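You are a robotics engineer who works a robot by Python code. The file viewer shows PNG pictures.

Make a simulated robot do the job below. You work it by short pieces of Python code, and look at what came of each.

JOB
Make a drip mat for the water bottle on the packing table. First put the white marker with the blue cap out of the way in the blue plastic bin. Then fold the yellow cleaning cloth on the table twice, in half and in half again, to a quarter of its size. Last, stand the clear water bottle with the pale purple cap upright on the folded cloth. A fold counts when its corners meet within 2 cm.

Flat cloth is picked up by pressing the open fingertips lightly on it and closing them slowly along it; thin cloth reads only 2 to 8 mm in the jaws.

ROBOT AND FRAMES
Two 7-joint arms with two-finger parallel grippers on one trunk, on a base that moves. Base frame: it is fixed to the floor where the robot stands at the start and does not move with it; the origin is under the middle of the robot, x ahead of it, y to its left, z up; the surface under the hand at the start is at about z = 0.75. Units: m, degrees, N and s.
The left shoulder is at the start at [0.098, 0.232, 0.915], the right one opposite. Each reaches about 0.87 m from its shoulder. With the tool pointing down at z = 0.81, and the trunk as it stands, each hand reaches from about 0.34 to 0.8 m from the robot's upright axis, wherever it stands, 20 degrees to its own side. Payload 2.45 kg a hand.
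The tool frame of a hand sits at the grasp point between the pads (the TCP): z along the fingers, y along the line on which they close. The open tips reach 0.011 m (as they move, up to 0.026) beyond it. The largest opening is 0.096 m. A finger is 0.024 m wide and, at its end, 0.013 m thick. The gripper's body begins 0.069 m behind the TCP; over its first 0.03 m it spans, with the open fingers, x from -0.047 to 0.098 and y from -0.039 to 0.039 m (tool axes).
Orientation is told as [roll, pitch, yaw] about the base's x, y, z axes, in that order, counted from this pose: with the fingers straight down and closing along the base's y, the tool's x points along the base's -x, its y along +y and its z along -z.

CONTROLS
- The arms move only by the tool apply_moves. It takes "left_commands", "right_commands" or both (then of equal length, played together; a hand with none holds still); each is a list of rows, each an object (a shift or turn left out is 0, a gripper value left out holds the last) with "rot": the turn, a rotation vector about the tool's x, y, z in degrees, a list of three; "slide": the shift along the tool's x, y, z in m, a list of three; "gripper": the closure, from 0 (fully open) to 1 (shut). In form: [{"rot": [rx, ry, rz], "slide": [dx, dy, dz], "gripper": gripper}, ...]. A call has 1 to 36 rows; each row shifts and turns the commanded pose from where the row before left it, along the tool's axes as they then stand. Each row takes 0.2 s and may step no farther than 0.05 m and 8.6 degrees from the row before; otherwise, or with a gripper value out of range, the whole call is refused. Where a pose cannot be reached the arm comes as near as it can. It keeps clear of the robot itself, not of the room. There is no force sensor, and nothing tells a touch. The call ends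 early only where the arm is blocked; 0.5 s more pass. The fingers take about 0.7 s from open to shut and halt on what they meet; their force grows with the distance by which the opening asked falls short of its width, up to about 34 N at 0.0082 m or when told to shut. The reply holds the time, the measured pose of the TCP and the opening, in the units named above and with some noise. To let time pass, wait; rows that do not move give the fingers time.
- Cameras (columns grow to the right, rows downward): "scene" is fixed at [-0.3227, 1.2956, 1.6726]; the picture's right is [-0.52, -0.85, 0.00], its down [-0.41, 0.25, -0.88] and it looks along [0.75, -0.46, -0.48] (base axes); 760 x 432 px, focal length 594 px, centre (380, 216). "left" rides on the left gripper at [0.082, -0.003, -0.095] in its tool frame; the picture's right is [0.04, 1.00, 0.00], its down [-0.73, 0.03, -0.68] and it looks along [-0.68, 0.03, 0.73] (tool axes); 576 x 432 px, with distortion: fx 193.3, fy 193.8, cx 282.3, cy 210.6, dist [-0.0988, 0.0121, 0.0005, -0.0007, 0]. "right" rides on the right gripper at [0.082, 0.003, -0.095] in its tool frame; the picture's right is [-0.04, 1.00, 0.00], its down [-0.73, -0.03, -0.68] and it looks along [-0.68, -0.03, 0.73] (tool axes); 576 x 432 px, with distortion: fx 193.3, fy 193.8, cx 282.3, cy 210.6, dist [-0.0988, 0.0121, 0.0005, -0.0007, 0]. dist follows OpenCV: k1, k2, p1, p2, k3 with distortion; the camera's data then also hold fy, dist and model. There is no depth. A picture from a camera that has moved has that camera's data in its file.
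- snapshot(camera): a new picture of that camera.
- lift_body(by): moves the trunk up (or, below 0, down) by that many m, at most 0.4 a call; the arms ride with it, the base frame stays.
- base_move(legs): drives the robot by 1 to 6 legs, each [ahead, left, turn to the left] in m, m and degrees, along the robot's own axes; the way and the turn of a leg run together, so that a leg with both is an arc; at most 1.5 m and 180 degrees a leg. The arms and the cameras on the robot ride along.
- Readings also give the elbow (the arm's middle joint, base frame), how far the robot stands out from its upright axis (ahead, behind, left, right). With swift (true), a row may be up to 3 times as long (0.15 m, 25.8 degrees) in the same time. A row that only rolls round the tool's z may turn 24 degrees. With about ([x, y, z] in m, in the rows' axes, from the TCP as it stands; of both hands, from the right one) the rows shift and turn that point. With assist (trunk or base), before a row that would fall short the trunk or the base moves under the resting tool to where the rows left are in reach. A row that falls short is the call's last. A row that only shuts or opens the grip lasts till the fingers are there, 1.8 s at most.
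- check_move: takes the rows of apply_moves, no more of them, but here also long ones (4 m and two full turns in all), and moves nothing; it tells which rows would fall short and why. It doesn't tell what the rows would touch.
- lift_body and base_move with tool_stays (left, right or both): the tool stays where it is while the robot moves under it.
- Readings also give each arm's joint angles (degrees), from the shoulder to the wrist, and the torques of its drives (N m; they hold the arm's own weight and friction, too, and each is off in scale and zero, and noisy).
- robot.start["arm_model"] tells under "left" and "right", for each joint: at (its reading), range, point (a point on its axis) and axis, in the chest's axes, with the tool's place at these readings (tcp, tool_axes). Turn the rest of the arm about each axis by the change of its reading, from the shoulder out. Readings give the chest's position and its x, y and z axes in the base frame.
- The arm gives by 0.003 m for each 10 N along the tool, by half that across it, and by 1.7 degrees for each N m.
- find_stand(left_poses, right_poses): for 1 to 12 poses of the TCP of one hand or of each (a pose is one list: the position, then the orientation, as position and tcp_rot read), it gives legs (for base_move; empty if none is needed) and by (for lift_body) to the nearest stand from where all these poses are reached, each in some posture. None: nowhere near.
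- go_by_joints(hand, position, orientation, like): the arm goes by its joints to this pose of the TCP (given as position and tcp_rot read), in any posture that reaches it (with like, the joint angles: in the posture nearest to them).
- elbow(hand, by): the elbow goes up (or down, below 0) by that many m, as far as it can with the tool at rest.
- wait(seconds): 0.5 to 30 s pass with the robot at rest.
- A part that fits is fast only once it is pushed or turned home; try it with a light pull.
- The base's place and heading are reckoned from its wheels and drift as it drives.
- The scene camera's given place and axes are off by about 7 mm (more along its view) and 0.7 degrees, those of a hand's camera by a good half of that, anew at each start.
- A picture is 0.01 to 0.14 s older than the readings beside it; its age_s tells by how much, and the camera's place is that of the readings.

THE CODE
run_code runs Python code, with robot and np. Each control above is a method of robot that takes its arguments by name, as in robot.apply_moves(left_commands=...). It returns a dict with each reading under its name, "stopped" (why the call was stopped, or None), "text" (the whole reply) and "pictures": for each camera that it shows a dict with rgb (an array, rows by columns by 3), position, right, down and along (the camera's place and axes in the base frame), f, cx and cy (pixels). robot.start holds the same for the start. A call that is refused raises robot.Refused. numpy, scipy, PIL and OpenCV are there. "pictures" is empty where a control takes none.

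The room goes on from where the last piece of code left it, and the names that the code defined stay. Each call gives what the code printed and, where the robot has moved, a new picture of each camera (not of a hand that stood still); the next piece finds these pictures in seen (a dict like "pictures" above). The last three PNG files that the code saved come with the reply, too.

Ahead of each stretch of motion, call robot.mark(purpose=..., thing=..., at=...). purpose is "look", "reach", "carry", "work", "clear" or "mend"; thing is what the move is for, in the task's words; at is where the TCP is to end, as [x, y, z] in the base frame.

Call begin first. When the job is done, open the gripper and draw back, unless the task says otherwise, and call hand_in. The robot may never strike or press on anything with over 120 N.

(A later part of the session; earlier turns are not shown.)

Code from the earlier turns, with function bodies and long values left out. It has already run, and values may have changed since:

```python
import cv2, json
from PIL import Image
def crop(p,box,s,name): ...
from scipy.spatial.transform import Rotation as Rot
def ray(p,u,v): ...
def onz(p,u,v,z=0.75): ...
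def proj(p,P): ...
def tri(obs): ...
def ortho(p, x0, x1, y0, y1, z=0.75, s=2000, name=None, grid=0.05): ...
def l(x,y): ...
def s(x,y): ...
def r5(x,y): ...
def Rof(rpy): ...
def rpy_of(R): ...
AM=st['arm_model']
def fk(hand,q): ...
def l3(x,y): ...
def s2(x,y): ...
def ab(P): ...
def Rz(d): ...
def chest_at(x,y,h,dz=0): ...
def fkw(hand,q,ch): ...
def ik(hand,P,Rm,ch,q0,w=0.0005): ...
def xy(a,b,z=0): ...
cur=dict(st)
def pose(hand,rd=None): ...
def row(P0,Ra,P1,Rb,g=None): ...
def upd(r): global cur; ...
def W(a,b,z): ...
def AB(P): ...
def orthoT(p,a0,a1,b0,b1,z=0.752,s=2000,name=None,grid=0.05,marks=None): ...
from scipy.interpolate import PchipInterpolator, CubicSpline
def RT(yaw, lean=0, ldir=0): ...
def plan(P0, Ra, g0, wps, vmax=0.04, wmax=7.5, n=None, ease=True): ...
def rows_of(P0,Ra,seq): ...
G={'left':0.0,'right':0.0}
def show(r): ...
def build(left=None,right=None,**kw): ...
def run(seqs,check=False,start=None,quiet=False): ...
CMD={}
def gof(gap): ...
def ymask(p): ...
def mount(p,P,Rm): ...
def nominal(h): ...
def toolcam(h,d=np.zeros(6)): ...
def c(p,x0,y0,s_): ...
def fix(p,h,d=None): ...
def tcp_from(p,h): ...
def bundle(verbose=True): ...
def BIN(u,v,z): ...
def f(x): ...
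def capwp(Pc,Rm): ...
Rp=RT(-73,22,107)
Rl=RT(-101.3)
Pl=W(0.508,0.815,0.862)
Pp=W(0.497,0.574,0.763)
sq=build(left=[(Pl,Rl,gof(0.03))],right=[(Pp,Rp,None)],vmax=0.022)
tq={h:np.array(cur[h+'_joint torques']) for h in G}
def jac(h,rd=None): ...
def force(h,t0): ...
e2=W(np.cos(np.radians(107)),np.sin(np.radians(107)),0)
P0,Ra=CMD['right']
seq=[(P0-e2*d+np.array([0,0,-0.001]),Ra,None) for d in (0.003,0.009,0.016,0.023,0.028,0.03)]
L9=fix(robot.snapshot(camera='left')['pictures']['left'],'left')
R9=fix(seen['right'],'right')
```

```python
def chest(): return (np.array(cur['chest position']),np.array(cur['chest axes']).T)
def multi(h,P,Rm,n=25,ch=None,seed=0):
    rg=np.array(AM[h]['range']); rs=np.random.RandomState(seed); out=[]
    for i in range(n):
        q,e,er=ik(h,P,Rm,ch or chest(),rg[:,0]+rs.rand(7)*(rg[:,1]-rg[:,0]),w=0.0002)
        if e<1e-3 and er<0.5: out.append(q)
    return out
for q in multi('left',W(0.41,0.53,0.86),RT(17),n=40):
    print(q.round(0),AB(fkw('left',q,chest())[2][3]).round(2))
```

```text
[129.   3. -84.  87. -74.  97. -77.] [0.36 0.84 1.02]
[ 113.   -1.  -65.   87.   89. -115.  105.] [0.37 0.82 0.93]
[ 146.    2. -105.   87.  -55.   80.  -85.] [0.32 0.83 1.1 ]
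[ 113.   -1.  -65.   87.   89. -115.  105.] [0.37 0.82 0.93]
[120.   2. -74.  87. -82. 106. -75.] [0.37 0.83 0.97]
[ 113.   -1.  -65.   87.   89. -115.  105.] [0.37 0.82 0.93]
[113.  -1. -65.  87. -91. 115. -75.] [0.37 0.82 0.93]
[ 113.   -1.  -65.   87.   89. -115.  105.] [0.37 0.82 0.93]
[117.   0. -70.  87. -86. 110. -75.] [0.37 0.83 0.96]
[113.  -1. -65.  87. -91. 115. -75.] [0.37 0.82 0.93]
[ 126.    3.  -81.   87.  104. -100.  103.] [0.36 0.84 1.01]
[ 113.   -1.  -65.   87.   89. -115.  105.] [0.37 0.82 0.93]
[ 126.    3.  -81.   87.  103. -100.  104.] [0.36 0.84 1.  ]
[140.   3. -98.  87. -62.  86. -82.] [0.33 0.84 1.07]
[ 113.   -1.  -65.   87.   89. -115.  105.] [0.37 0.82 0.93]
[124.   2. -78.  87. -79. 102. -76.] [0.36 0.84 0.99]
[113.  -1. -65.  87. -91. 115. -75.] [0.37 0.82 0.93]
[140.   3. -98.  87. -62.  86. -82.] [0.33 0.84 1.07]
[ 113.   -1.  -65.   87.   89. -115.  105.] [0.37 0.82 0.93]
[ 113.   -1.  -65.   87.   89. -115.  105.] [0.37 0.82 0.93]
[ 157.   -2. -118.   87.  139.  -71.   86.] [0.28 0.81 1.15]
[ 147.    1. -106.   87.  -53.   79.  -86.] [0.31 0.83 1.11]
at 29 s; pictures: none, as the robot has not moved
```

```python
def lin(h,qa,qb,n=11):
    for s_ in np.linspace(0,1,n):
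        q=np.array(qa)*(1-s_)+np.array(qb)*s_; p,Rm,o=fkw(h,q,chest())
        print(round(s_,1),'tcp',AB(p).round(2),'wrist',AB(o[5]).round(2),'elb',AB(o[3]).round(2),'dir',AB(Rm[:,2]).round(2))
qa,e,er=ik('left',W(0.46,0.86,0.96),RT(-85),chest(),cur['left_joint angles']); print(qa.round(0),e,er)
for like in ([140,10,-100,85,110,-90,90],[140,10,-100,85,-70,90,-90]):
    qb,e,er=ik('left',W(0.41,0.64,0.98),RT(10),chest(),like); print(qb.round(0),e,er)
    lin('left',qa,qb)
```

```text
[-19. 138.  63.  93. 125. -97. -40.] 2.759851753029504e-07 0.00028544747381106913
[ 147.   18.  -90.   89.  124. -101.   84.] 2.665410748001155e-07 0.00027524320795337657
0.0 tcp [0.46 0.86 0.96] wrist [0.46 0.86 1.17] elb [0.22 1.06 1.11] dir [-0. -0. -1.]
0.1 tcp [0.44 0.98 0.99] wrist [0.42 0.99 1.2 ] elb [0.14 1.12 1.11] dir [ 0.1  -0.06 -0.99]
0.2 tcp [0.4  1.07 0.99] wrist [0.36 1.11 1.19] elb [0.08 1.16 1.07] dir [ 0.18 -0.19 -0.97]
0.3 tcp [0.38 1.11 0.95] wrist [0.33 1.19 1.14] elb [0.05 1.19 1.  ] dir [ 0.23 -0.37 -0.9 ]
0.4 tcp [0.39 1.1  0.91] wrist [0.34 1.22 1.08] elb [0.06 1.19 0.93] dir [ 0.23 -0.55 -0.8 ]
0.5 tcp [0.42 1.05 0.88] wrist [0.38 1.19 1.03] elb [0.1  1.19 0.88] dir [ 0.16 -0.7  -0.7 ]
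0.6 tcp [0.45 0.96 0.89] wrist [0.45 1.12 1.02] elb [0.17 1.16 0.86] dir [ 0.02 -0.76 -0.65]
0.7 tcp [0.47 0.86 0.91] wrist [0.49 1.01 1.05] elb [0.25 1.12 0.88] dir [-0.12 -0.72 -0.68]
0.8 tcp [0.46 0.76 0.94] wrist [0.5  0.88 1.11] elb [0.3  1.06 0.94] dir [-0.2  -0.57 -0.8 ]
0.9 tcp [0.43 0.69 0.97] wrist [0.47 0.75 1.16] elb [0.32 1.   1.02] dir [-0.16 -0.31 -0.94]
1.0 tcp [0.41 0.64 0.98] wrist [0.41 0.64 1.19] elb [0.3  0.93 1.11] dir [-0. -0. -1.]
[147.  18. -90.  89. -56. 101. -96.] 2.663884932846245e-07 0.00027540250235549895
0.0 tcp [0.46 0.86 0.96] wrist [0.46 0.86 1.17] elb [0.22 1.06 1.11] dir [-0. -0. -1.]
0.1 tcp [0.53 1.   1.02] wrist [0.42 0.99 1.2 ] elb [0.14 1.12 1.11] dir [ 0.53  0.04 -0.85]
0.2 tcp [0.54 1.14 1.09] wrist [0.36 1.11 1.19] elb [0.08 1.16 1.07] dir [ 0.85  0.17 -0.51]
0.3 tcp [0.53 1.23 1.11] wrist [0.33 1.19 1.14] elb [0.05 1.19 1.  ] dir [ 0.96  0.24 -0.13]
0.4 tcp [0.54 1.25 1.12] wrist [0.34 1.22 1.08] elb [0.06 1.19 0.93] dir [0.96 0.16 0.22]
0.5 tcp [0.56 1.18 1.13] wrist [0.38 1.19 1.03] elb [0.1  1.19 0.88] dir [ 0.86 -0.09  0.5 ]
0.6 tcp [0.57 1.02 1.15] wrist [0.45 1.12 1.02] elb [0.17 1.16 0.86] dir [ 0.6  -0.48  0.64]
0.7 tcp [0.53 0.83 1.15] wrist [0.49 1.01 1.05] elb [0.25 1.12 0.88] dir [ 0.17 -0.85  0.49]
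0.8 tcp [0.45 0.68 1.11] wrist [0.5  0.88 1.11] elb [0.3  1.06 0.94] dir [-0.23 -0.97 -0.02]
0.9 tcp [0.4  0.61 1.02] wrist [0.47 0.75 1.16] elb [0.32 1.   1.02] dir [-0.31 -0.66 -0.68]
1.0 tcp [0.41 0.64 0.98] wrist [0.41 0.64 1.19] elb [0.3  0.93 1.11] dir [-0. -0. -1.]
at 29 s; pictures: none, as the robot has not moved
```

```python
Pr,Rr_=CMD['right']; Pl0,Rl0=CMD['left']
rw=[(Pr+e2*0.008+np.array([0,0,0.006]),Rr_,None),(W(0.53,0.55,0.83),RT(-55,12,107),gof(0.07)),(W(0.59,0.575,0.86),RT(17),gof(0.045))]
sr=plan(Pr,Rr_,G['right'],rw)
sl=[(Pl0,Rl0,1.0),(Pl0,Rl0,gof(0.015)),(Pl0,Rl0,gof(0.035))]
sl+=plan(Pl0,Rl0,gof(0.035),[(Pl0+np.array([0,0,0.07]),Rl0,gof(0.045)),(W(0.42,0.93,1.09),RT(-35),gof(0.045))],n=len(sr)-3)
sq={'left':sl,'right':sr}; stt={'left':(Pl0,Rl0),'right':(Pr,Rr_)}
run(sq,check=True,start=stt)
robot.mark(purpose='clear',thing='yellow cleaning cloth and blue bin',at=[float(v) for v in rw[-1][0]])
r=run(sq,start=stt)
```

```text
15 rows: every row is in reach
t 33.1 stopped None
left [0.4193 0.9293 1.0905] [-0.1, -0.2, -58.0] gap 0.0442 q [-7.1, 137.0, 64.0, 79.1, 128.7, -115.4, -0.3] elb [0.17 1.07 1.14]
right [0.5905 0.5727 0.8603] [0.1, 0.3, -6.0] gap 0.0456 q [130.0, 10.2, -94.8, 58.1, -74.1, 97.9, -148.6] elb [0.36 0.36 1.02]
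chest [0.2535, 0.568, 0.9218]
at 33 s; pictures: scene, right, left
```

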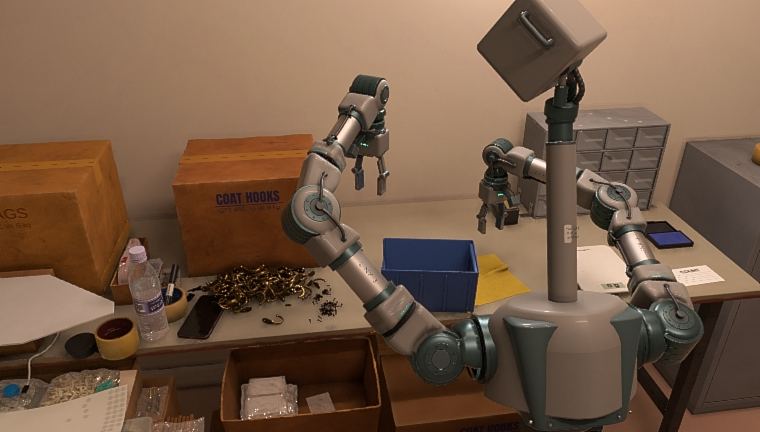

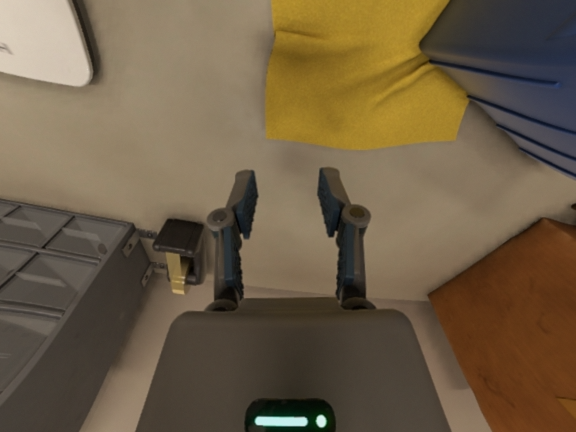

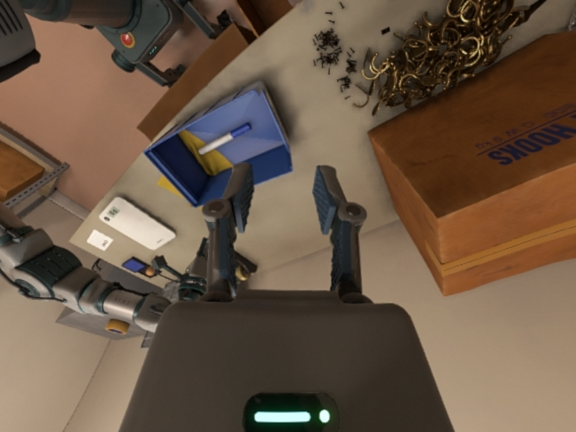

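```python
Pg=W(0.39,0.68,1.04);Rg=RT(10)
qb,e,er=ik('left',Pg,Rg,chest(),[150,12,-100,85,130,-100,90]); print(qb.round(0),e,er)
lin('left',cur['left_joint angles'],qb)
R10=fix(seen['right'],'right'); orthoT(R10,0.45,0.7,0.45,0.85,z=0.75,name='c1.png',s=2800);
crop(R10,(250,0,490,170),5,'c2.png')
```

```text
[ 156.   22.  -93.   87.  131. -105.   80.] 1.902541368045533e-07 0.0002711136653877182
0.0 tcp [0.41 0.93 1.09] wrist [0.41 0.93 1.3 ] elb [0.17 1.07 1.14] dir [ 0.01 -0.   -1.  ]
0.1 tcp [0.37 1.03 1.1 ] wrist [0.35 1.05 1.31] elb [0.1  1.12 1.12] dir [ 0.11 -0.11 -0.99]
0.2 tcp [0.33 1.11 1.08] wrist [0.29 1.17 1.27] elb [0.04 1.16 1.07] dir [ 0.19 -0.27 -0.94]
0.3 tcp [0.32 1.15 1.03] wrist [0.27 1.24 1.2 ] elb [0.03 1.19 1.  ] dir [ 0.24 -0.45 -0.86]
0.4 tcp [0.34 1.14 0.97] wrist [0.29 1.27 1.13] elb [0.05 1.2  0.94] dir [ 0.22 -0.62 -0.75]
0.5 tcp [0.38 1.09 0.95] wrist [0.35 1.24 1.08] elb [0.1  1.19 0.9 ] dir [ 0.13 -0.74 -0.66]
0.6 tcp [0.42 1.01 0.95] wrist [0.42 1.17 1.08] elb [0.17 1.17 0.89] dir [-0.01 -0.78 -0.63]
0.7 tcp [0.44 0.91 0.98] wrist [0.47 1.05 1.12] elb [0.24 1.13 0.92] dir [-0.14 -0.71 -0.69]
0.8 tcp [0.44 0.81 1.01] wrist [0.48 0.92 1.18] elb [0.28 1.08 0.98] dir [-0.2  -0.55 -0.81]
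0.9 tcp [0.41 0.73 1.03] wrist [0.44 0.79 1.22] elb [0.29 1.02 1.06] dir [-0.15 -0.3  -0.94]
1.0 tcp [0.39 0.68 1.04] wrist [0.39 0.68 1.25] elb [0.26 0.95 1.15] dir [ 0. -0. -1.]
at 33 s; pictures: c1.png, c2.png
```

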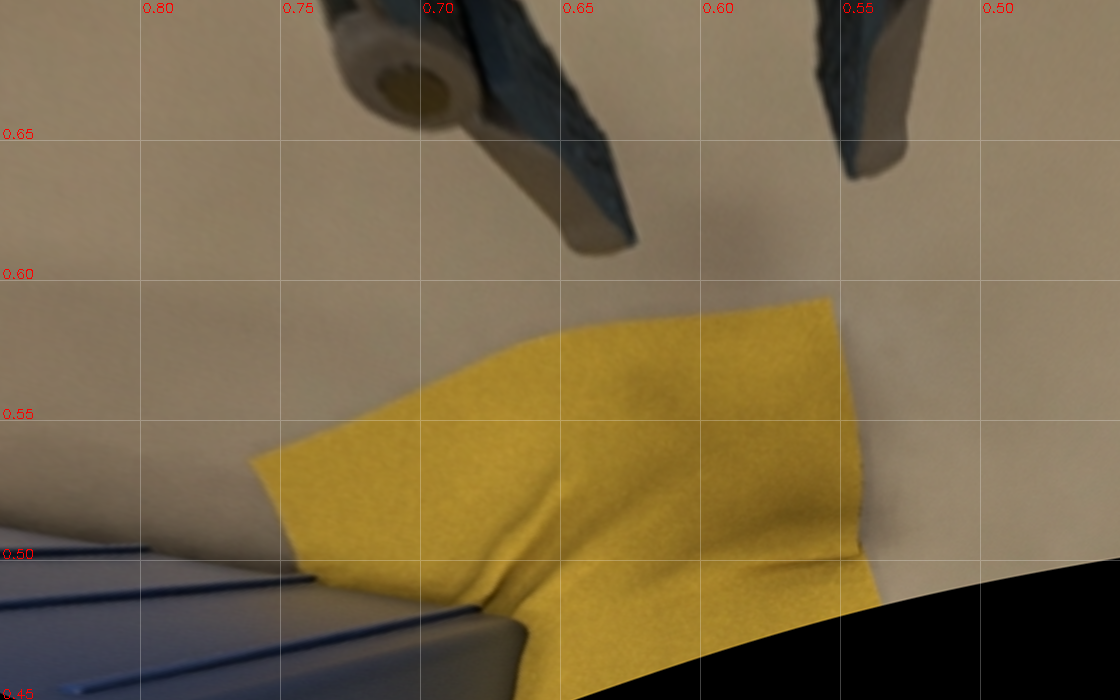

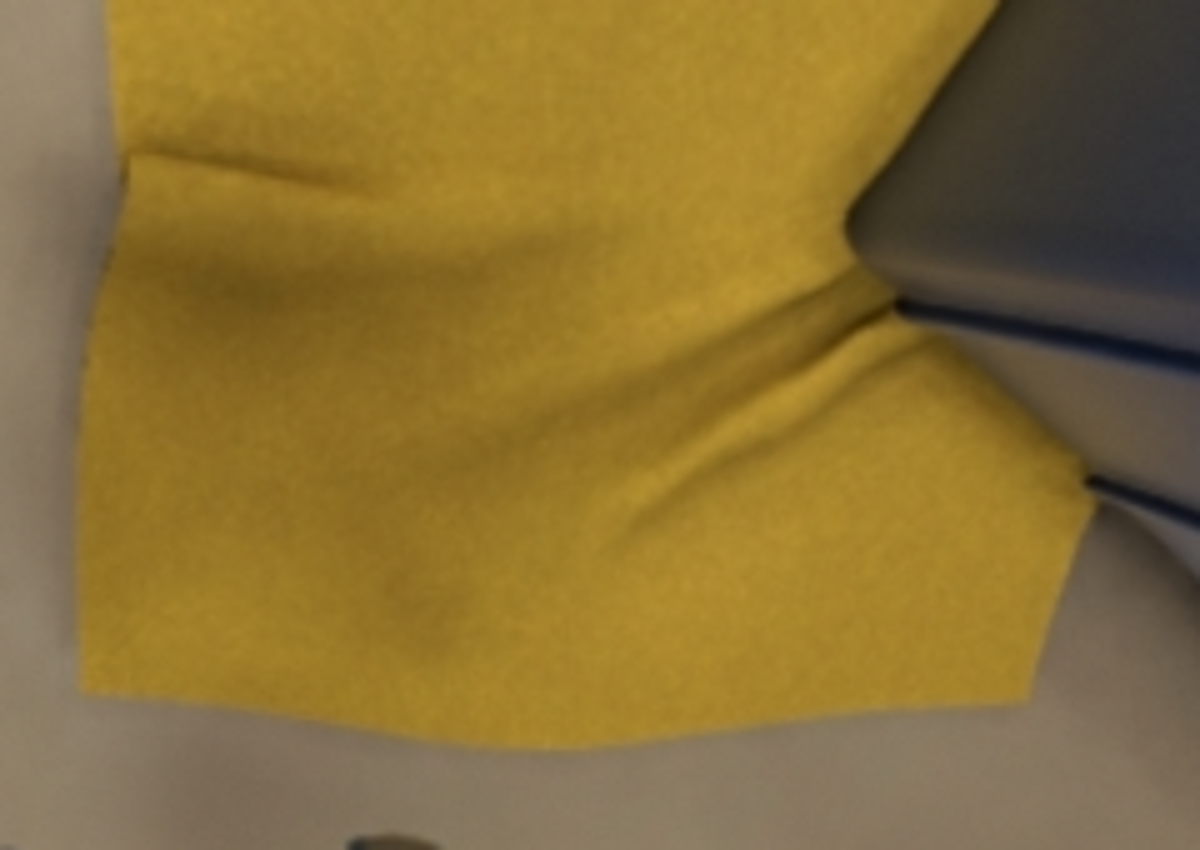

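```python
robot.mark(purpose='reach',thing='yellow cleaning cloth',at=[float(v) for v in W(0.415,0.53,0.775)])
try:
    r=upd(robot.go_by_joints(hand='left',position=[float(v) for v in Pg],orientation=[float(v) for v in rpy_of(Rg)],like=[float(v) for v in qb])); show(r); print(r['text'][-400:])
except robot.Refused as e: print('refused',e)
```

```text
refused it found no way there; nothing moved
at 33 s; pictures: scene
```

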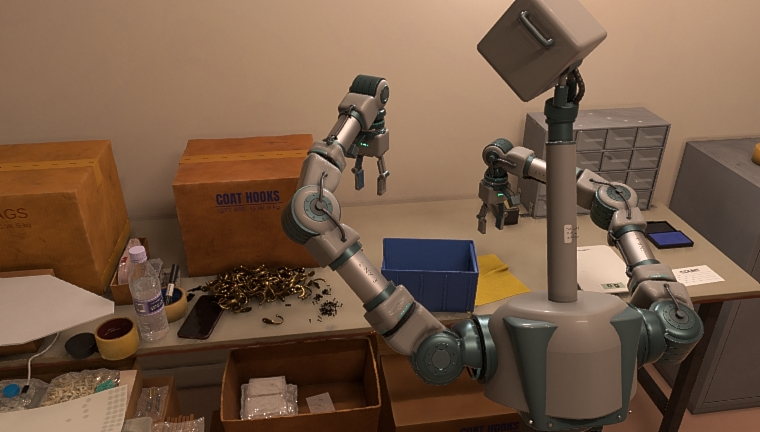

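```python
def pathstats(h,qa,qb):
    ps=[fkw(h,np.array(qa)*(1-s_)+np.array(qb)*s_,chest()) for s_ in np.linspace(0,1,21)]
    P=np.array([p[0] for p in ps]); a,b=P[0],P[-1]; d=b-a; t=np.clip((P-a)@d/(d@d),0,1)
    return np.linalg.norm(P-a-t[:,None]*d,axis=1).max().round(3),(min(a[2],b[2])-P[:,2].min()).round(3),P[:,2].min().round(3),min(p[2][3][2] for p in ps).round(2)
for a_,b_,z_ in [(0.38,0.70,0.96),(0.38,0.85,0.96),(0.38,0.95,0.97),(0.38,1.0,0.97),(0.36,1.02,1.0)]:
  for like in ([150,30,-100,85,130,-100,90],[130,40,-70,85,120,-110,90]):
    qb,e,er=ik('left',W(a_,b_,z_),RT(0),chest(),like); print((a_,b_,z_),qb.round(0),round(e,4),pathstats('left',cur['left_joint angles'],qb))
```

```text
(0.38, 0.7, 0.96) [150.  30. -93. 103. 126. -97.  75.] 0.0 (np.float64(0.244), np.float64(0.035), np.float64(0.925), np.float64(0.89))
(0.38, 0.7, 0.96) [ 133.   27.  -71.  103.  116. -112.   84.] 0.0 (np.float64(0.259), np.float64(0.055), np.float64(0.905), np.float64(0.87))
(0.38, 0.85, 0.96) [ 152.   51.  -96.  109.  122. -106.   61.] 0.0 (np.float64(0.257), np.float64(0.035), np.float64(0.925), np.float64(0.92))
(0.38, 0.85, 0.96) [ 136.   50.  -75.  109.  117. -115.   67.] 0.0 (np.float64(0.259), np.float64(0.038), np.float64(0.922), np.float64(0.91))
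(0.38, 0.95, 0.97) [ 154.   62.  -97.  105.  118. -113.   48.] 0.0 (np.float64(0.232), np.float64(0.044), np.float64(0.926), np.float64(0.93))
(0.38, 0.95, 0.97) [ 151.   63.  -92.  105.  117. -115.   48.] 0.0 (np.float64(0.231), np.float64(0.043), np.float64(0.927), np.float64(0.93))
(0.38, 1.0, 0.97) [ 159.   67. -103.  102.  115. -115.   39.] 0.0 (np.float64(0.206), np.float64(0.048), np.float64(0.922), np.float64(0.93))
(0.38, 1.0, 0.97) [ 159.   67. -103.  102.  115. -115.   39.] 0.0 (np.float64(0.206), np.float64(0.048), np.float64(0.922), np.float64(0.93))
(0.36, 1.02, 1.0) [ 170.   69. -110.  101.  118. -115.   36.] 0.0042 (np.float64(0.187), np.float64(0.058), np.float64(0.939), np.float64(0.93))
(0.36, 1.02, 1.0) [ 170.   69. -110.  101.  118. -115.   36.] 0.0042 (np.float64(0.187), np.float64(0.058), np.float64(0.939), np.float64(0.93))
at 33 s; pictures: none, as the robot has not moved
```

```python
for a_,b_,z_ in [(0.38,0.70,0.975),(0.38,0.85,0.975),(0.38,1.0,0.97),(0.38,1.05,0.96),(0.38,1.09,0.95)]:
    qb,e,er=ik('left',W(a_,b_,z_),RT(0),chest(),[152,30,-100,85,125,-100,70]); print((a_,b_,z_),qb.round(0),round(e,4),pathstats('left',cur['left_joint angles'],qb))
    try:
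        r=upd(robot.go_by_joints(hand='left',position=[float(v) for v in W(a_,b_,z_)],orientation=[float(v) for v in rpy_of(RT(0))],like=[float(v) for v in qb])); show(r); print(r['text'][-400:]); break
    except robot.Refused as e: print('refused',e)
```

```text
(0.38, 0.7, 0.975) [154.  29. -96. 101. 129. -97.  73.] 0.0 (np.float64(0.244), np.float64(0.042), np.float64(0.933), np.float64(0.89))
t 38.8 stopped None
left [0.3806 0.7008 0.9745] [0.1, 0.0, -22.7] gap 0.0442 q [155.1, 28.7, -96.1, 101.5, 129.5, -97.0, 73.3] elb [0.26 0.99 1.13]
right [0.5904 0.5724 0.8603] [0.1, 0.3, -6.0] gap 0.0456 q [130.5, 10.1, -95.5, 58.1, -73.4, 97.6, -148.6] elb [0.35 0.36 1.02]
chest [0.255, 0.568, 0.9211]
5.5, 58.1, -73.4, 97.6, -148.6]
right_joint torques: [28.59, 2.54, 8.81, -0.72, 0.07, -0.09, 0.11]
right_elbow: [0.4638, 0.1917, 1.0188]
trunk travel left (down, up): [-0.09, 0.477]
robot x, y, heading: [0.1748, 0.601, -22.7]
stands out: [0.715, 0.309, 0.436, 0.335]
chest position: [0.255, 0.568, 0.9211]
chest axes: [[0.8518, -0.3573, -0.3831], [0.3866, 0.9222, -0.0006], [0.3536, -0.1476, 0.9237]]
at 39 s; pictures: scene, left
```

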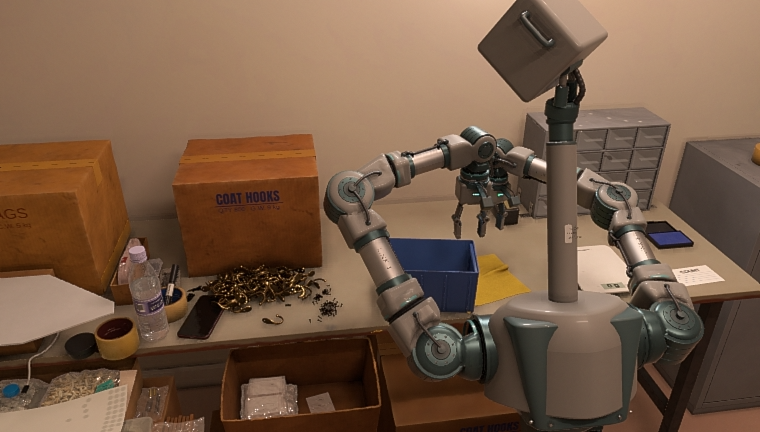

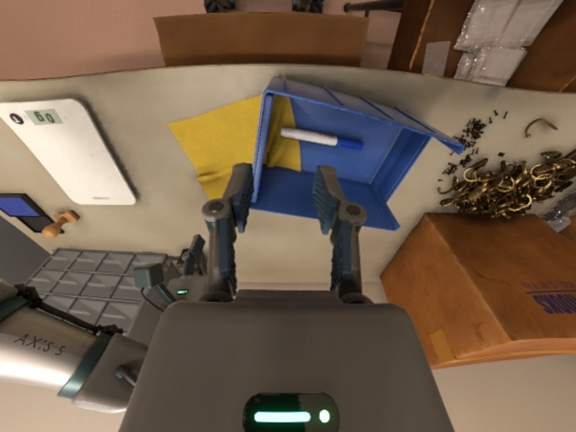

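```python
L11=fix(seen['left'],'left')
orthoT(L11,0.3,0.62,0.42,0.85,z=0.75,name='c1.png',s=2800);
crop(L11,(150,60,390,220),5,'c2.png')
```

```text
at 39 s; pictures: c1.png, c2.png
```

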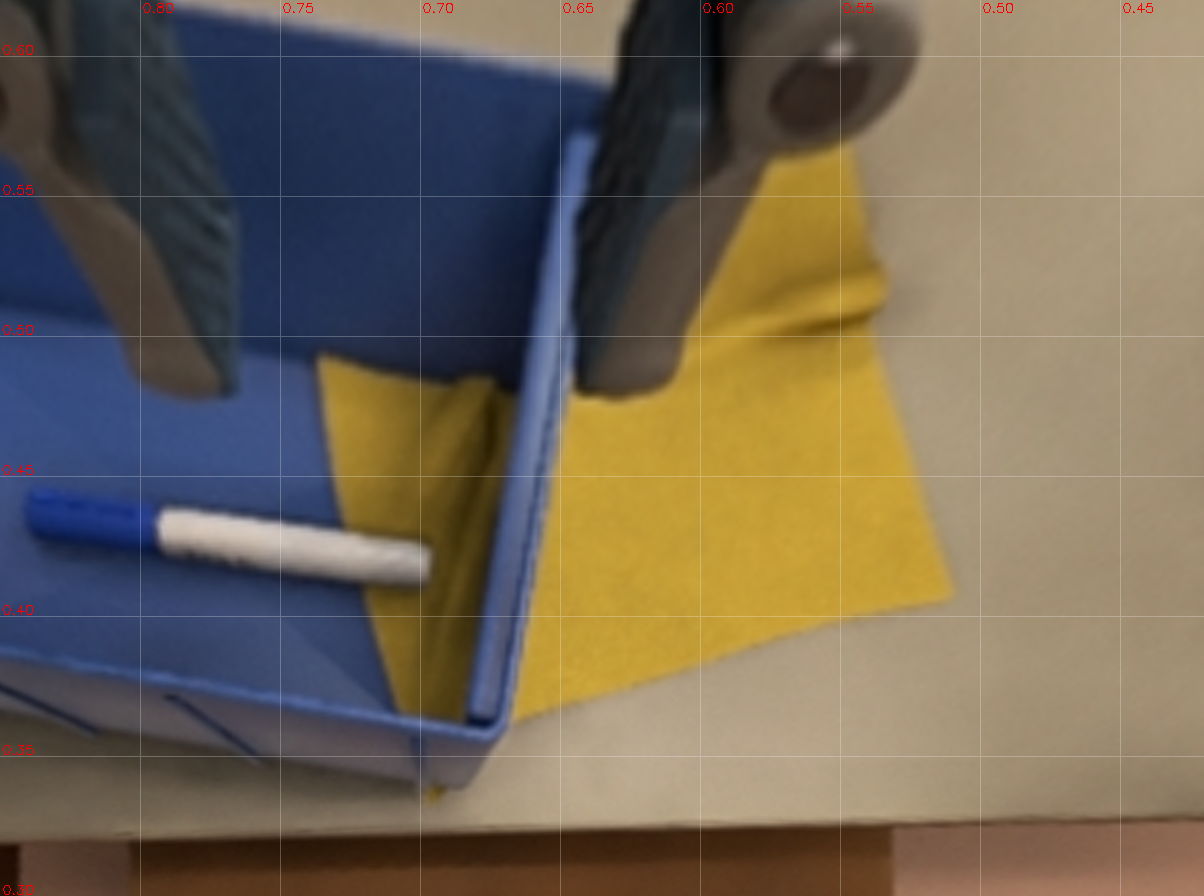

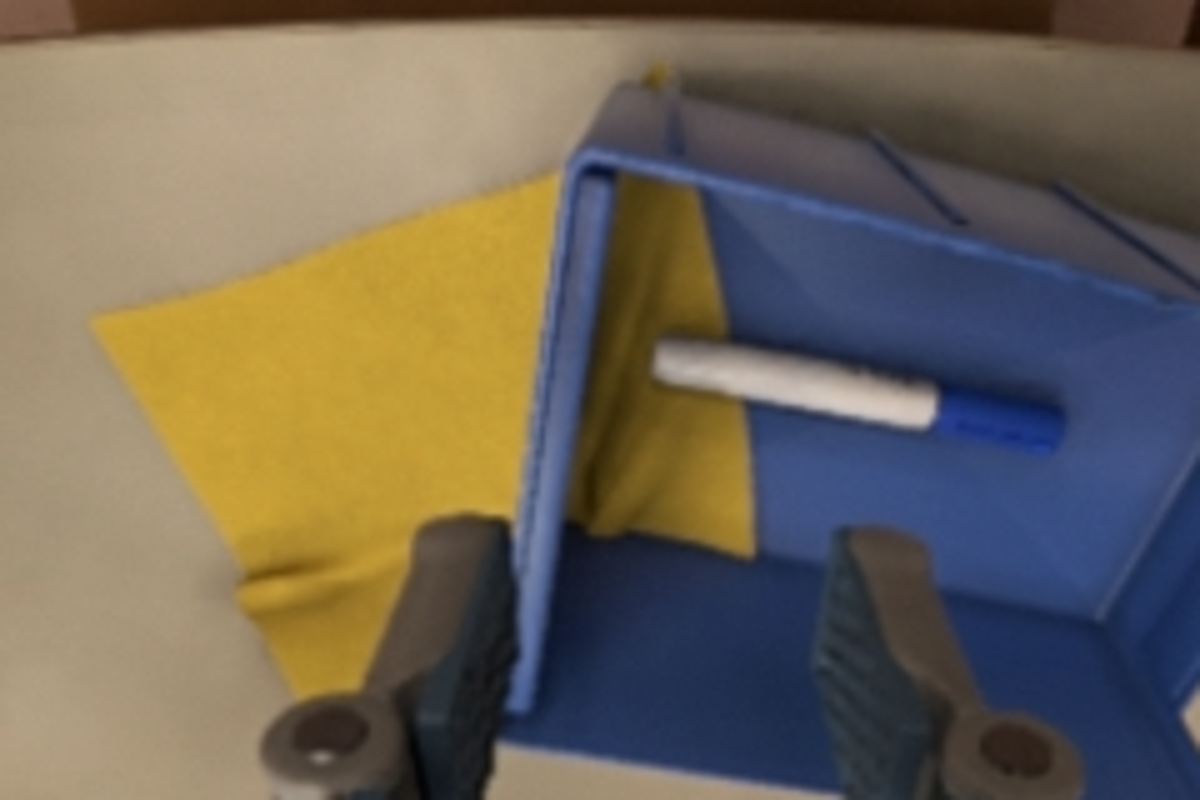

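```python
def ev(deg): return W(np.cos(np.radians(deg)),np.sin(np.radians(deg)),0)
UP=np.array([0,0,1.])
cNR=W(0.407,0.509,0); cFR=W(0.593,0.553,0); yw=13
e1,e2=ev(yw),ev(yw+90)
pN=cNR+0.010*e1+0.025*e2; pF=cFR-0.009*e1+0.025*e2
RN=RT(yw); RF=RT(yw)
lw=[(W(0.40,0.585,0.93),RT(8),gof(0.036)),(pN+UP*0.805,RN,gof(0.032))]
rw=[(pF+UP*0.805,RF,gof(0.032))]
sq=build(left=lw,right=rw); run(sq,check=True)
def two(mid,yaw,z,sep=0.192,lean=0,ld=None,g=None):
    m=W(mid[0],mid[1],z); d=ev(yaw)*sep/2; Rm=RT(yaw,lean,yaw+90 if ld is None else ld); o=Rm[:,2]*0.025
    return (m-d-o,Rm,g),(m+d-o,Rm,g)
for lean in (0,20,35):
    ws=[((pN+UP*0.774,RN,None),(pF+UP*0.774,RF,None)),two((0.475,0.60),5,0.83,0.185,lean/2),two((0.45,0.66),-8,0.93,lean=lean),two((0.45,0.68),-11,1.07,lean=lean)]
    run(build(left=lw+[w[0] for w in ws],right=rw+[w[1] for w in ws]),check=True)
```

```text
9 rows: every row is in reach
19 rows: right hand would fall short: row 16, 17, 18, 19 (row 16: joint 6 at its end (1 is at the shoulder); short by 0.011 m and 0.0 degrees; the last pose is in reach with the trunk moved by 0.2 m; with assist the robot looks for a place from which the rows are in reach)
19 rows: left hand would fall short: row 18, 19 (row 18: joint 1, 6 at its end (1 is at the shoulder); short by 0.006 m and 0.0 degrees; the last pose is in reach with the trunk moved by 0.05 m; with assist the robot looks for a place from which the rows are in reach)
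19 rows: left hand would fall short: row 17, 18, 19 (row 17: joint 1, 6 at its end (1 is at the shoulder); short by 0.026 m and 0.0 degrees; the last pose is in reach with the trunk moved by 0.05 m; with assist the robot looks for a place from which the rows are in reach)
at 39 s; pictures: scene
```

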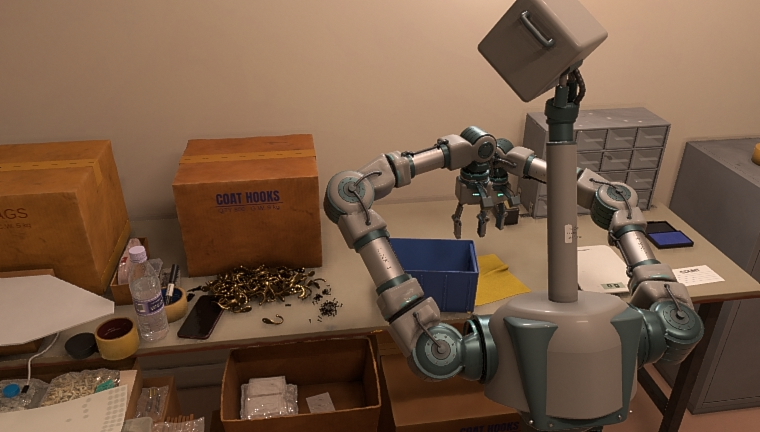

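```python
robot.mark(purpose='reach',thing='yellow cleaning cloth',at=[float(v) for v in pN+UP*0.774])
r=run(sq)
```

```text
t 42.2 stopped None
left [0.4117 0.5346 0.8058] [0.1, -0.2, -10.0] gap 0.0325 q [142.1, 2.3, -106.8, 91.9, 120.1, -75.6, 94.0] elb [0.33 0.84 1.08]
right [0.5772 0.5776 0.8037] [0.1, -0.4, -9.5] gap 0.0321 q [126.5, 13.2, -97.1, 67.2, -76.1, 91.5, -139.8] elb [0.36 0.34 1.  ]
chest [0.2532, 0.5658, 0.9217]
at 42 s; pictures: scene, right, left
```

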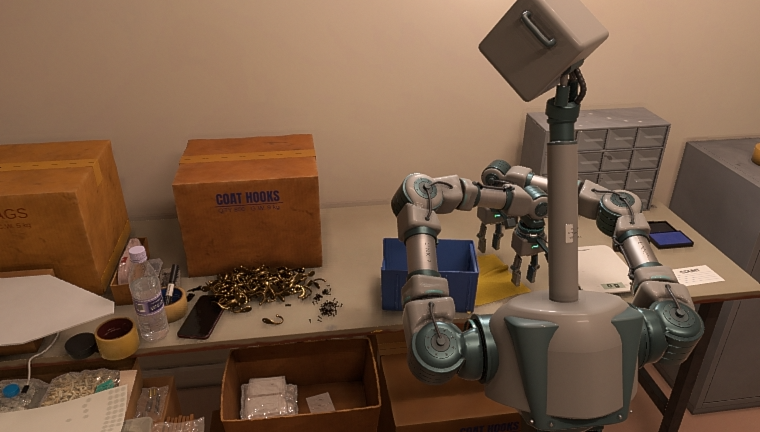

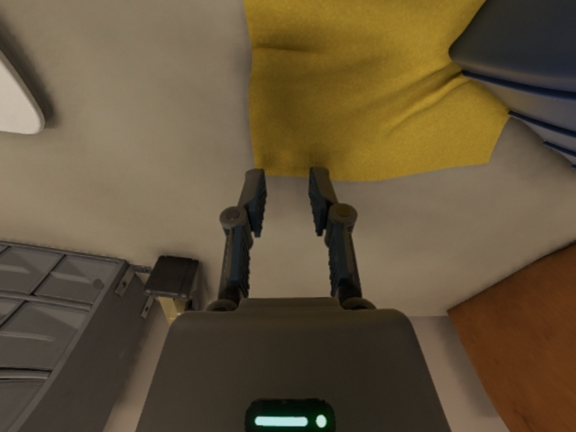

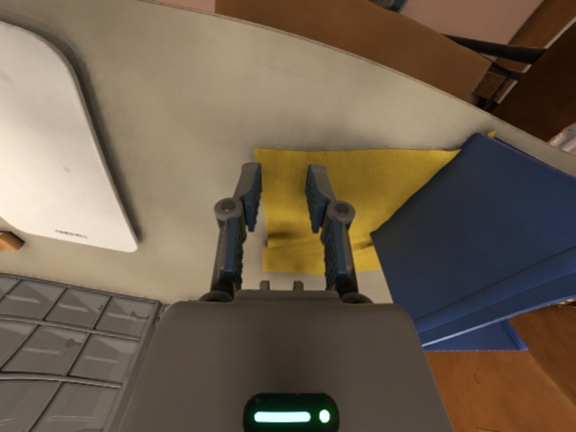

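```python
R12=fix(seen['right'],'right'); L12=fix(seen['left'],'left')
def foot(P,Rm,gap):
    out=[]
    for sg in (-1,1):
        out.append([AB(P+Rm@np.array([x,sg*y,0.026]))[:2] for x,y in [(-.012,gap/2),(.012,gap/2),(.012,gap/2+.013),(-.012,gap/2+.013)]])
    return out
def view(p,ca,cb,half=0.06,z=0.75,s=5000,polys=(),grid=0.02):
    im=orthoT(p,ca-half,ca+half,cb-half,cb+half,z=z,s=s,grid=grid)
    for po in polys: cv2.polylines(im,[np.array([[(cb+half-q[1])*s,(ca+half-q[0])*s] for q in po],np.int32)],True,(255,0,0),1)
    return im
Image.fromarray(np.hstack([view(L12,0.42,0.53,polys=foot(pN+UP*0.774,RN,0.032))[:600,:600],view(R12,0.57,0.575,polys=foot(pF+UP*0.774,RF,0.032))[:600,:600]])).save('c1.png')
```

```text
at 42 s; pictures: c1.png
```

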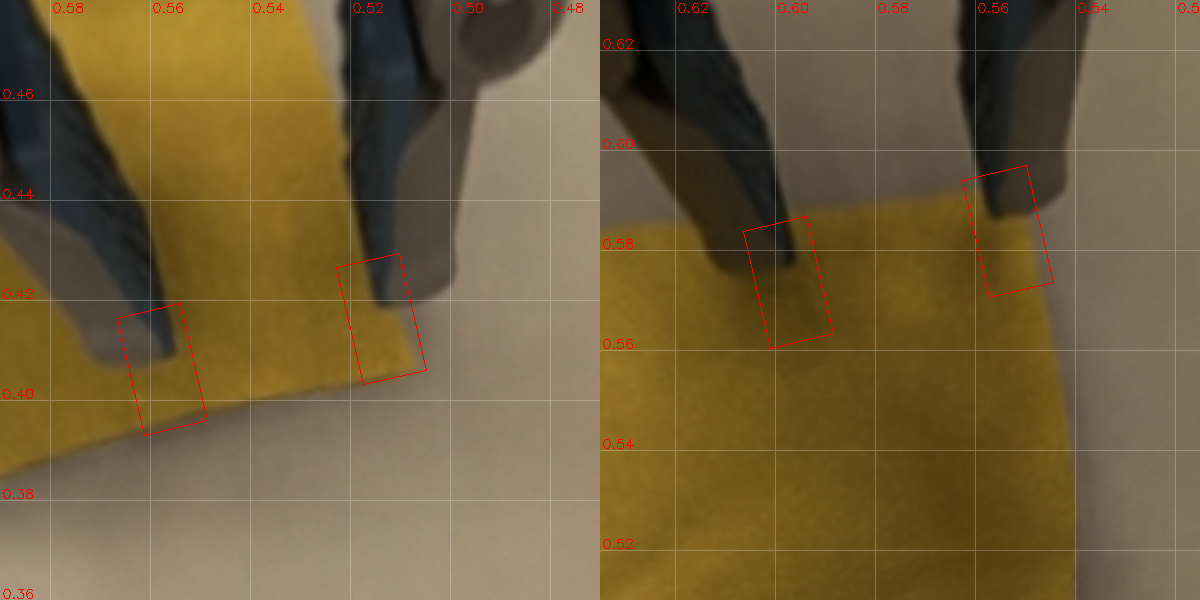

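```python
def avgpose(h,n=6):
    Ps=[];Rs=[];Ts=[]
    for i in range(n):
        s_=robot.snapshot(camera=h); P,Rm=tcp_from(s_['pictures'][h],h); Ps.append(P);Rs.append(Rm)
        if h+'_joint torques' in s_: Ts.append(s_[h+'_joint torques'])
    return np.mean(Ps,0),Rot.from_matrix(Rs).mean().as_matrix(),np.std(Ps,0),(np.mean(Ts,0) if Ts else None)
stt={}
for h in G:
    P,Rm,sd,T=avgpose(h); stt[h]=(P,Rm); print(h,AB(P).round(4),sd.round(4),T,AB(pose(h)[0]).round(4),AB(CMD[h][0]).round(4))
tq={h:np.array(cur[h+'_joint torques']) for h in G}
ZC=0.7738
sq={'left':plan(*stt['left'],G['left'],[(pN+UP*ZC,RN,None)],n=5),'right':plan(*stt['right'],G['right'],[(pF+UP*ZC,RF,None)],n=5)}
robot.mark(purpose='reach',thing='yellow cleaning cloth',at=[float(v) for v in pN+UP*ZC])
r=run(sq,start=stt)
for h in G: print(h,force(h,tq[h]),AB(avgpose(h)[0]).round(4))
```

```text
left [0.4101 0.5331 0.8056] [0. 0. 0.] None [0.4117 0.5346 0.8058] [0.4111 0.5356 0.805 ]
right [0.5779 0.5755 0.8031] [0. 0. 0.] None [0.5772 0.5776 0.8037] [0.5786 0.5753 0.805 ]
t 43.5 stopped None
left [0.4115 0.5361 0.7775] [0.0, -0.3, -9.5] gap 0.0329 q [140.1, 2.0, -109.2, 93.3, 117.9, -72.4, 95.4] elb [0.34 0.84 1.07]
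right [0.5793 0.5761 0.7772] [0.1, -0.4, -9.9] gap 0.0321 q [124.2, 13.4, -98.0, 68.2, -77.6, 89.2, -138.8] elb [0.36 0.34 0.98]
chest [0.2528, 0.5666, 0.9221]
left (array([-0.2,  0.6, -9.5]), array([-3.9, -1.1, -2.7,  1.6,  0.1, -0.1, -0. ])) [0.4103 0.5358 0.7765]
right (array([-0.4,  0.3, -6.4]), array([-3.8, -0.4, -1.6,  0.4,  0.1,  0.2,  0. ])) [0.5788 0.5767 0.7774]
at 44 s; pictures: scene, right, left
```

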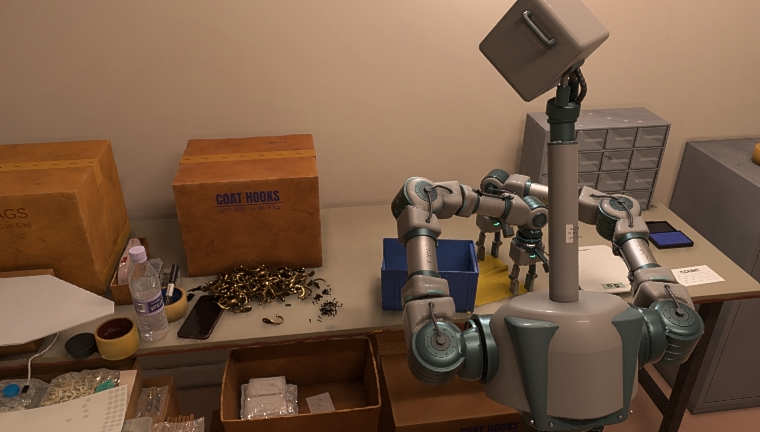

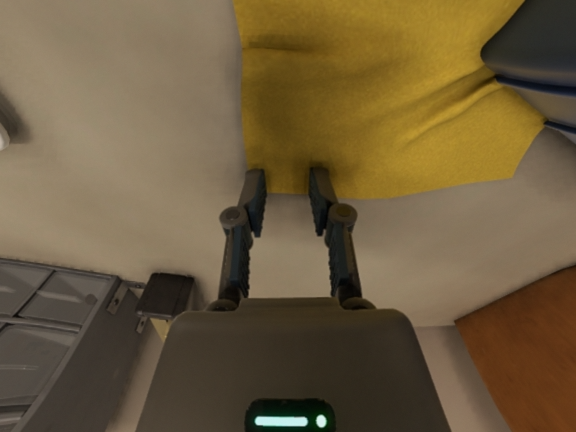

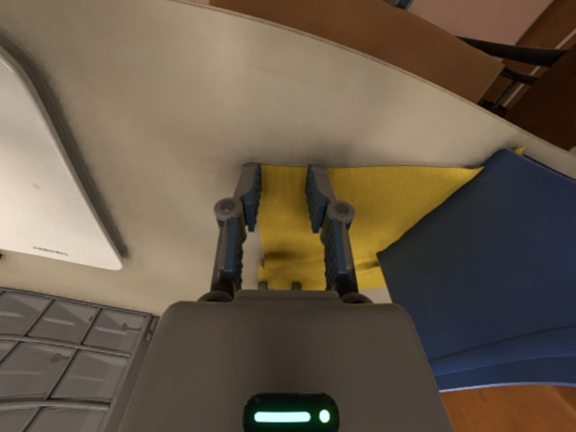

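```python
def pinch(h,g0,dirv,n=8):
    P,Rm=CMD[h]; seq=[]
    for i in range(1,n+1):
        gp=g0*(1-i/n); seq.append((P+dirv*(g0-max(gp,0.003))/2,Rm,gof(gp)))
    return seq+[seq[-1]]
stt={h:CMD[h] for h in G}
robot.mark(purpose='work',thing='yellow cleaning cloth',at=[float(v) for v in pN+UP*ZC+0.0145*e2])
r=run({h:pinch(h,0.032,e2) for h in G},start=stt)
for h in G: print(h,force(h,tq[h]))
def both(name='c1.png',box=(190,110,390,260),s_=3):
    ims=[np.array(Image.fromarray(robot.snapshot(camera=h)['pictures'][h]['rgb']).crop(box).resize(((box[2]-box[0])*s_,(box[3]-box[1])*s_),Image.BICUBIC)) for h in ('left','right')]
    Image.fromarray(np.hstack(ims)).save(name)
both(box=(220,130,360,250),s_=5)
```

```text
t 46.0 stopped None
left [0.4079 0.5503 0.7774] [-0.2, 0.0, -9.5] gap 0.007 q [140.5, 4.6, -109.2, 96.4, 117.4, -71.9, 96.0] elb [0.33 0.85 1.07]
right [0.5752 0.5892 0.7768] [0.3, 0.1, -10.1] gap 0.002 q [124.0, 11.7, -97.6, 67.1, -77.3, 89.5, -138.1] elb [0.36 0.35 0.98]
chest [0.2527, 0.5665, 0.9218]
left (array([-0.8,  1.1, -5.8]), array([-1.9, -1.1, -2.2,  1.3, -0. , -0.3, -0. ]))
right (array([ 0.1,  0.1, -3.9]), array([-2.1, -0.1, -1.2,  0.4,  0. , -0.2,  0. ]))
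at 46 s; pictures: scene, right, left, c1.png
```

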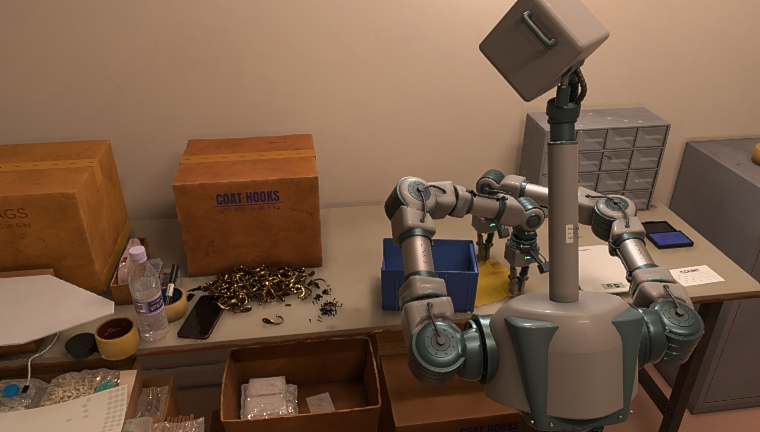

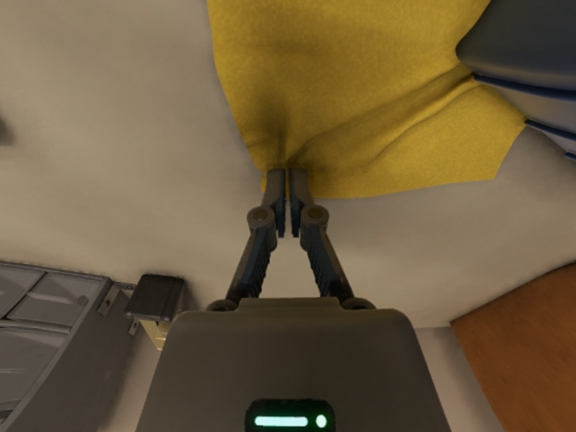

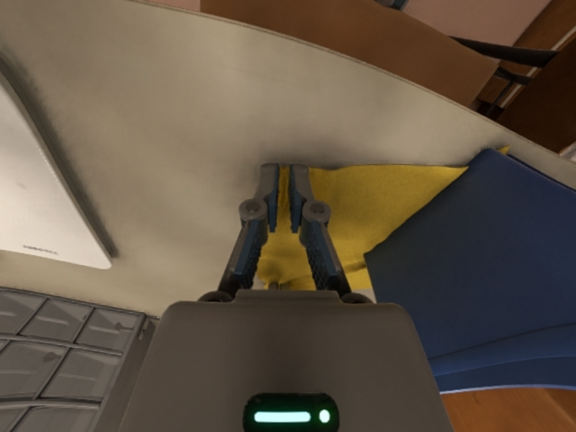

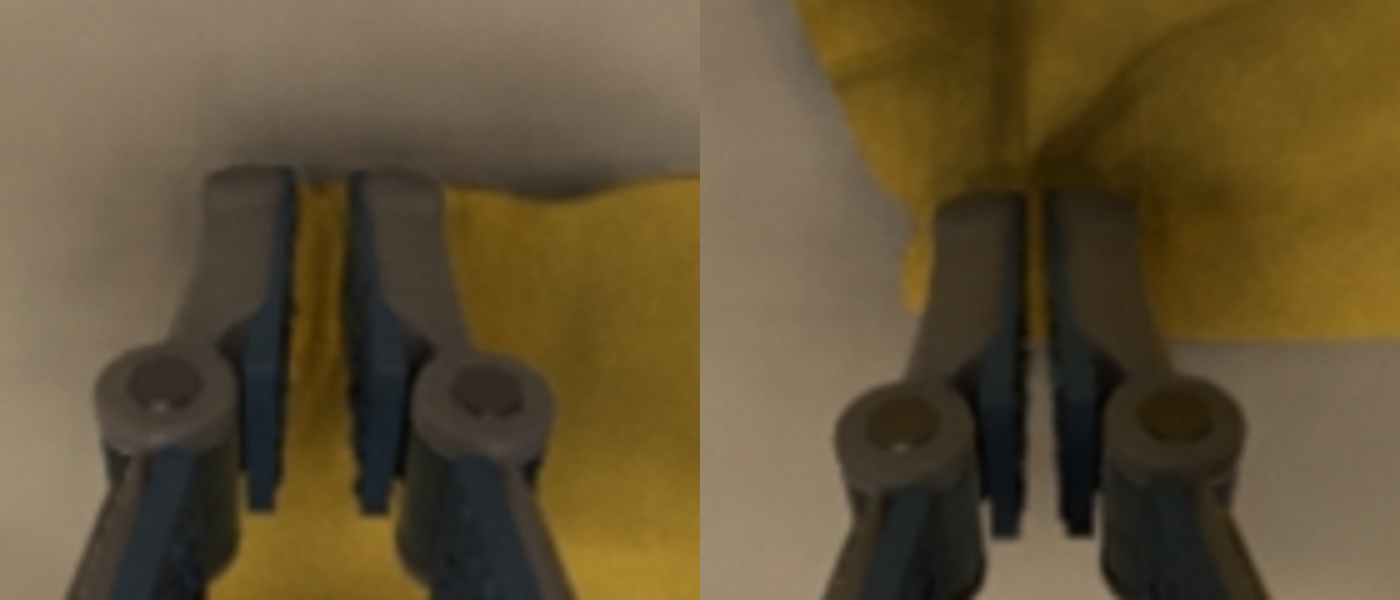

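```python
def two(mid,yaw,z,sep=0.19,ll=0,lr=0,g=None):
    m=W(mid[0],mid[1],z); d=ev(yaw)*sep/2; Rl_=RT(yaw,ll,yaw+90); Rr2=RT(yaw,lr,yaw+90)
    return (m-d-Rl_[:,2]*0.025,Rl_,g),(m+d-Rr2[:,2]*0.025,Rr2,g)
def go2(ws,check=False,n=None,**kw):
    stt={h:CMD[h] for h in G}
    sl=plan(*stt['left'],G['left'],[w[0] for w in ws],n=n,**kw); sr=plan(*stt['right'],G['right'],[w[1] for w in ws],n=n,**kw)
    N=max(len(sl),len(sr))
    sl=plan(*stt['left'],G['left'],[w[0] for w in ws],n=N,**kw); sr=plan(*stt['right'],G['right'],[w[1] for w in ws],n=N,**kw)
    return run({'left':sl,'right':sr},check=check,start=stt)
def path2(keys,N,ease=True):
    # keys: rows of (a,b,yaw,z,sep,leanL,leanR); both hands stay in step
    K=np.array(keys,float); seg=np.linalg.norm(np.diff(K[:,[0,1,3]],axis=0),axis=1)+np.abs(np.diff(K[:,2]))*0.001+1e-4; T=np.r_[0,np.cumsum(seg)]
    f=PchipInterpolator(T,K); w=np.ones(N)
    if ease and N>=4: w[0]=0.45;w[1]=0.85;w[-1]=0.3;w[-2]=0.7
    L_,R_=[],[]
    for x in np.cumsum(w)/w.sum()*T[-1]:
        k=f(min(x,T[-1])); l_,r_=two(k[:2],k[2],k[3],k[4],k[5],k[6]); L_.append(l_);R_.append(r_)
    return {'left':L_,'right':R_}
def key_now():
    pl=CMD['left'][0]+CMD['left'][1][:,2]*0.025; pr=CMD['right'][0]+CMD['right'][1][:,2]*0.025; m=AB((pl+pr)/2); d=AB(pr-pl)
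    return [m[0],m[1],np.degrees(np.arctan2(d[1],d[0])),m[2],np.hypot(d[0],d[1])]
K0=key_now()+[0,0]; print(np.round(K0,4))
K1=[0.482,0.60,7,0.812,0.18,0,3]; K2=[0.46,0.64,-4,0.885,0.188,0,10]
sq=path2([K0,K1,K2],11); stt={h:CMD[h] for h in G}
run(sq,check=True,start=stt)
robot.mark(purpose='work',thing='yellow cleaning cloth',at=[float(v) for v in sq['left'][-1][0]])
r=run(sq,start=stt)
for h in G: print(h,force(h,tq[h]))
crop(robot.snapshot(camera='scene')['pictures']['scene'],(370,170,560,325),6,'c1.png')
```

```text
[ 0.4916  0.5696 13.3433  0.7488  0.1721  0.      0.    ]
11 rows: every row is in reach
t 49.4 stopped None
left [0.3666 0.6494 0.9092] [-0.2, 0.0, -26.3] gap 0.007 q [151.2, 22.8, -98.8, 107.6, 126.1, -86.4, 77.3] elb [0.28 0.96 1.12]
right [0.5535 0.6295 0.9111] [9.9, 0.2, -27.0] gap 0.0023 q [133.3, 10.1, -89.7, 63.6, -67.9, 94.1, -119.6] elb [0.35 0.36 1.04]
chest [0.2556, 0.5673, 0.922]
left (array([ 2.1, -7.3, -7.3]), array([-2.8, -3.3, -0.7, -0.5,  0. ,  0.1,  0.1]))
right (array([ 0.6, -1.7, -1.4]), array([-1. ,  1.3, -0.5, -0.1,  0.1, -0.2, -0. ]))
at 50 s; pictures: scene, right, left, c1.png
```

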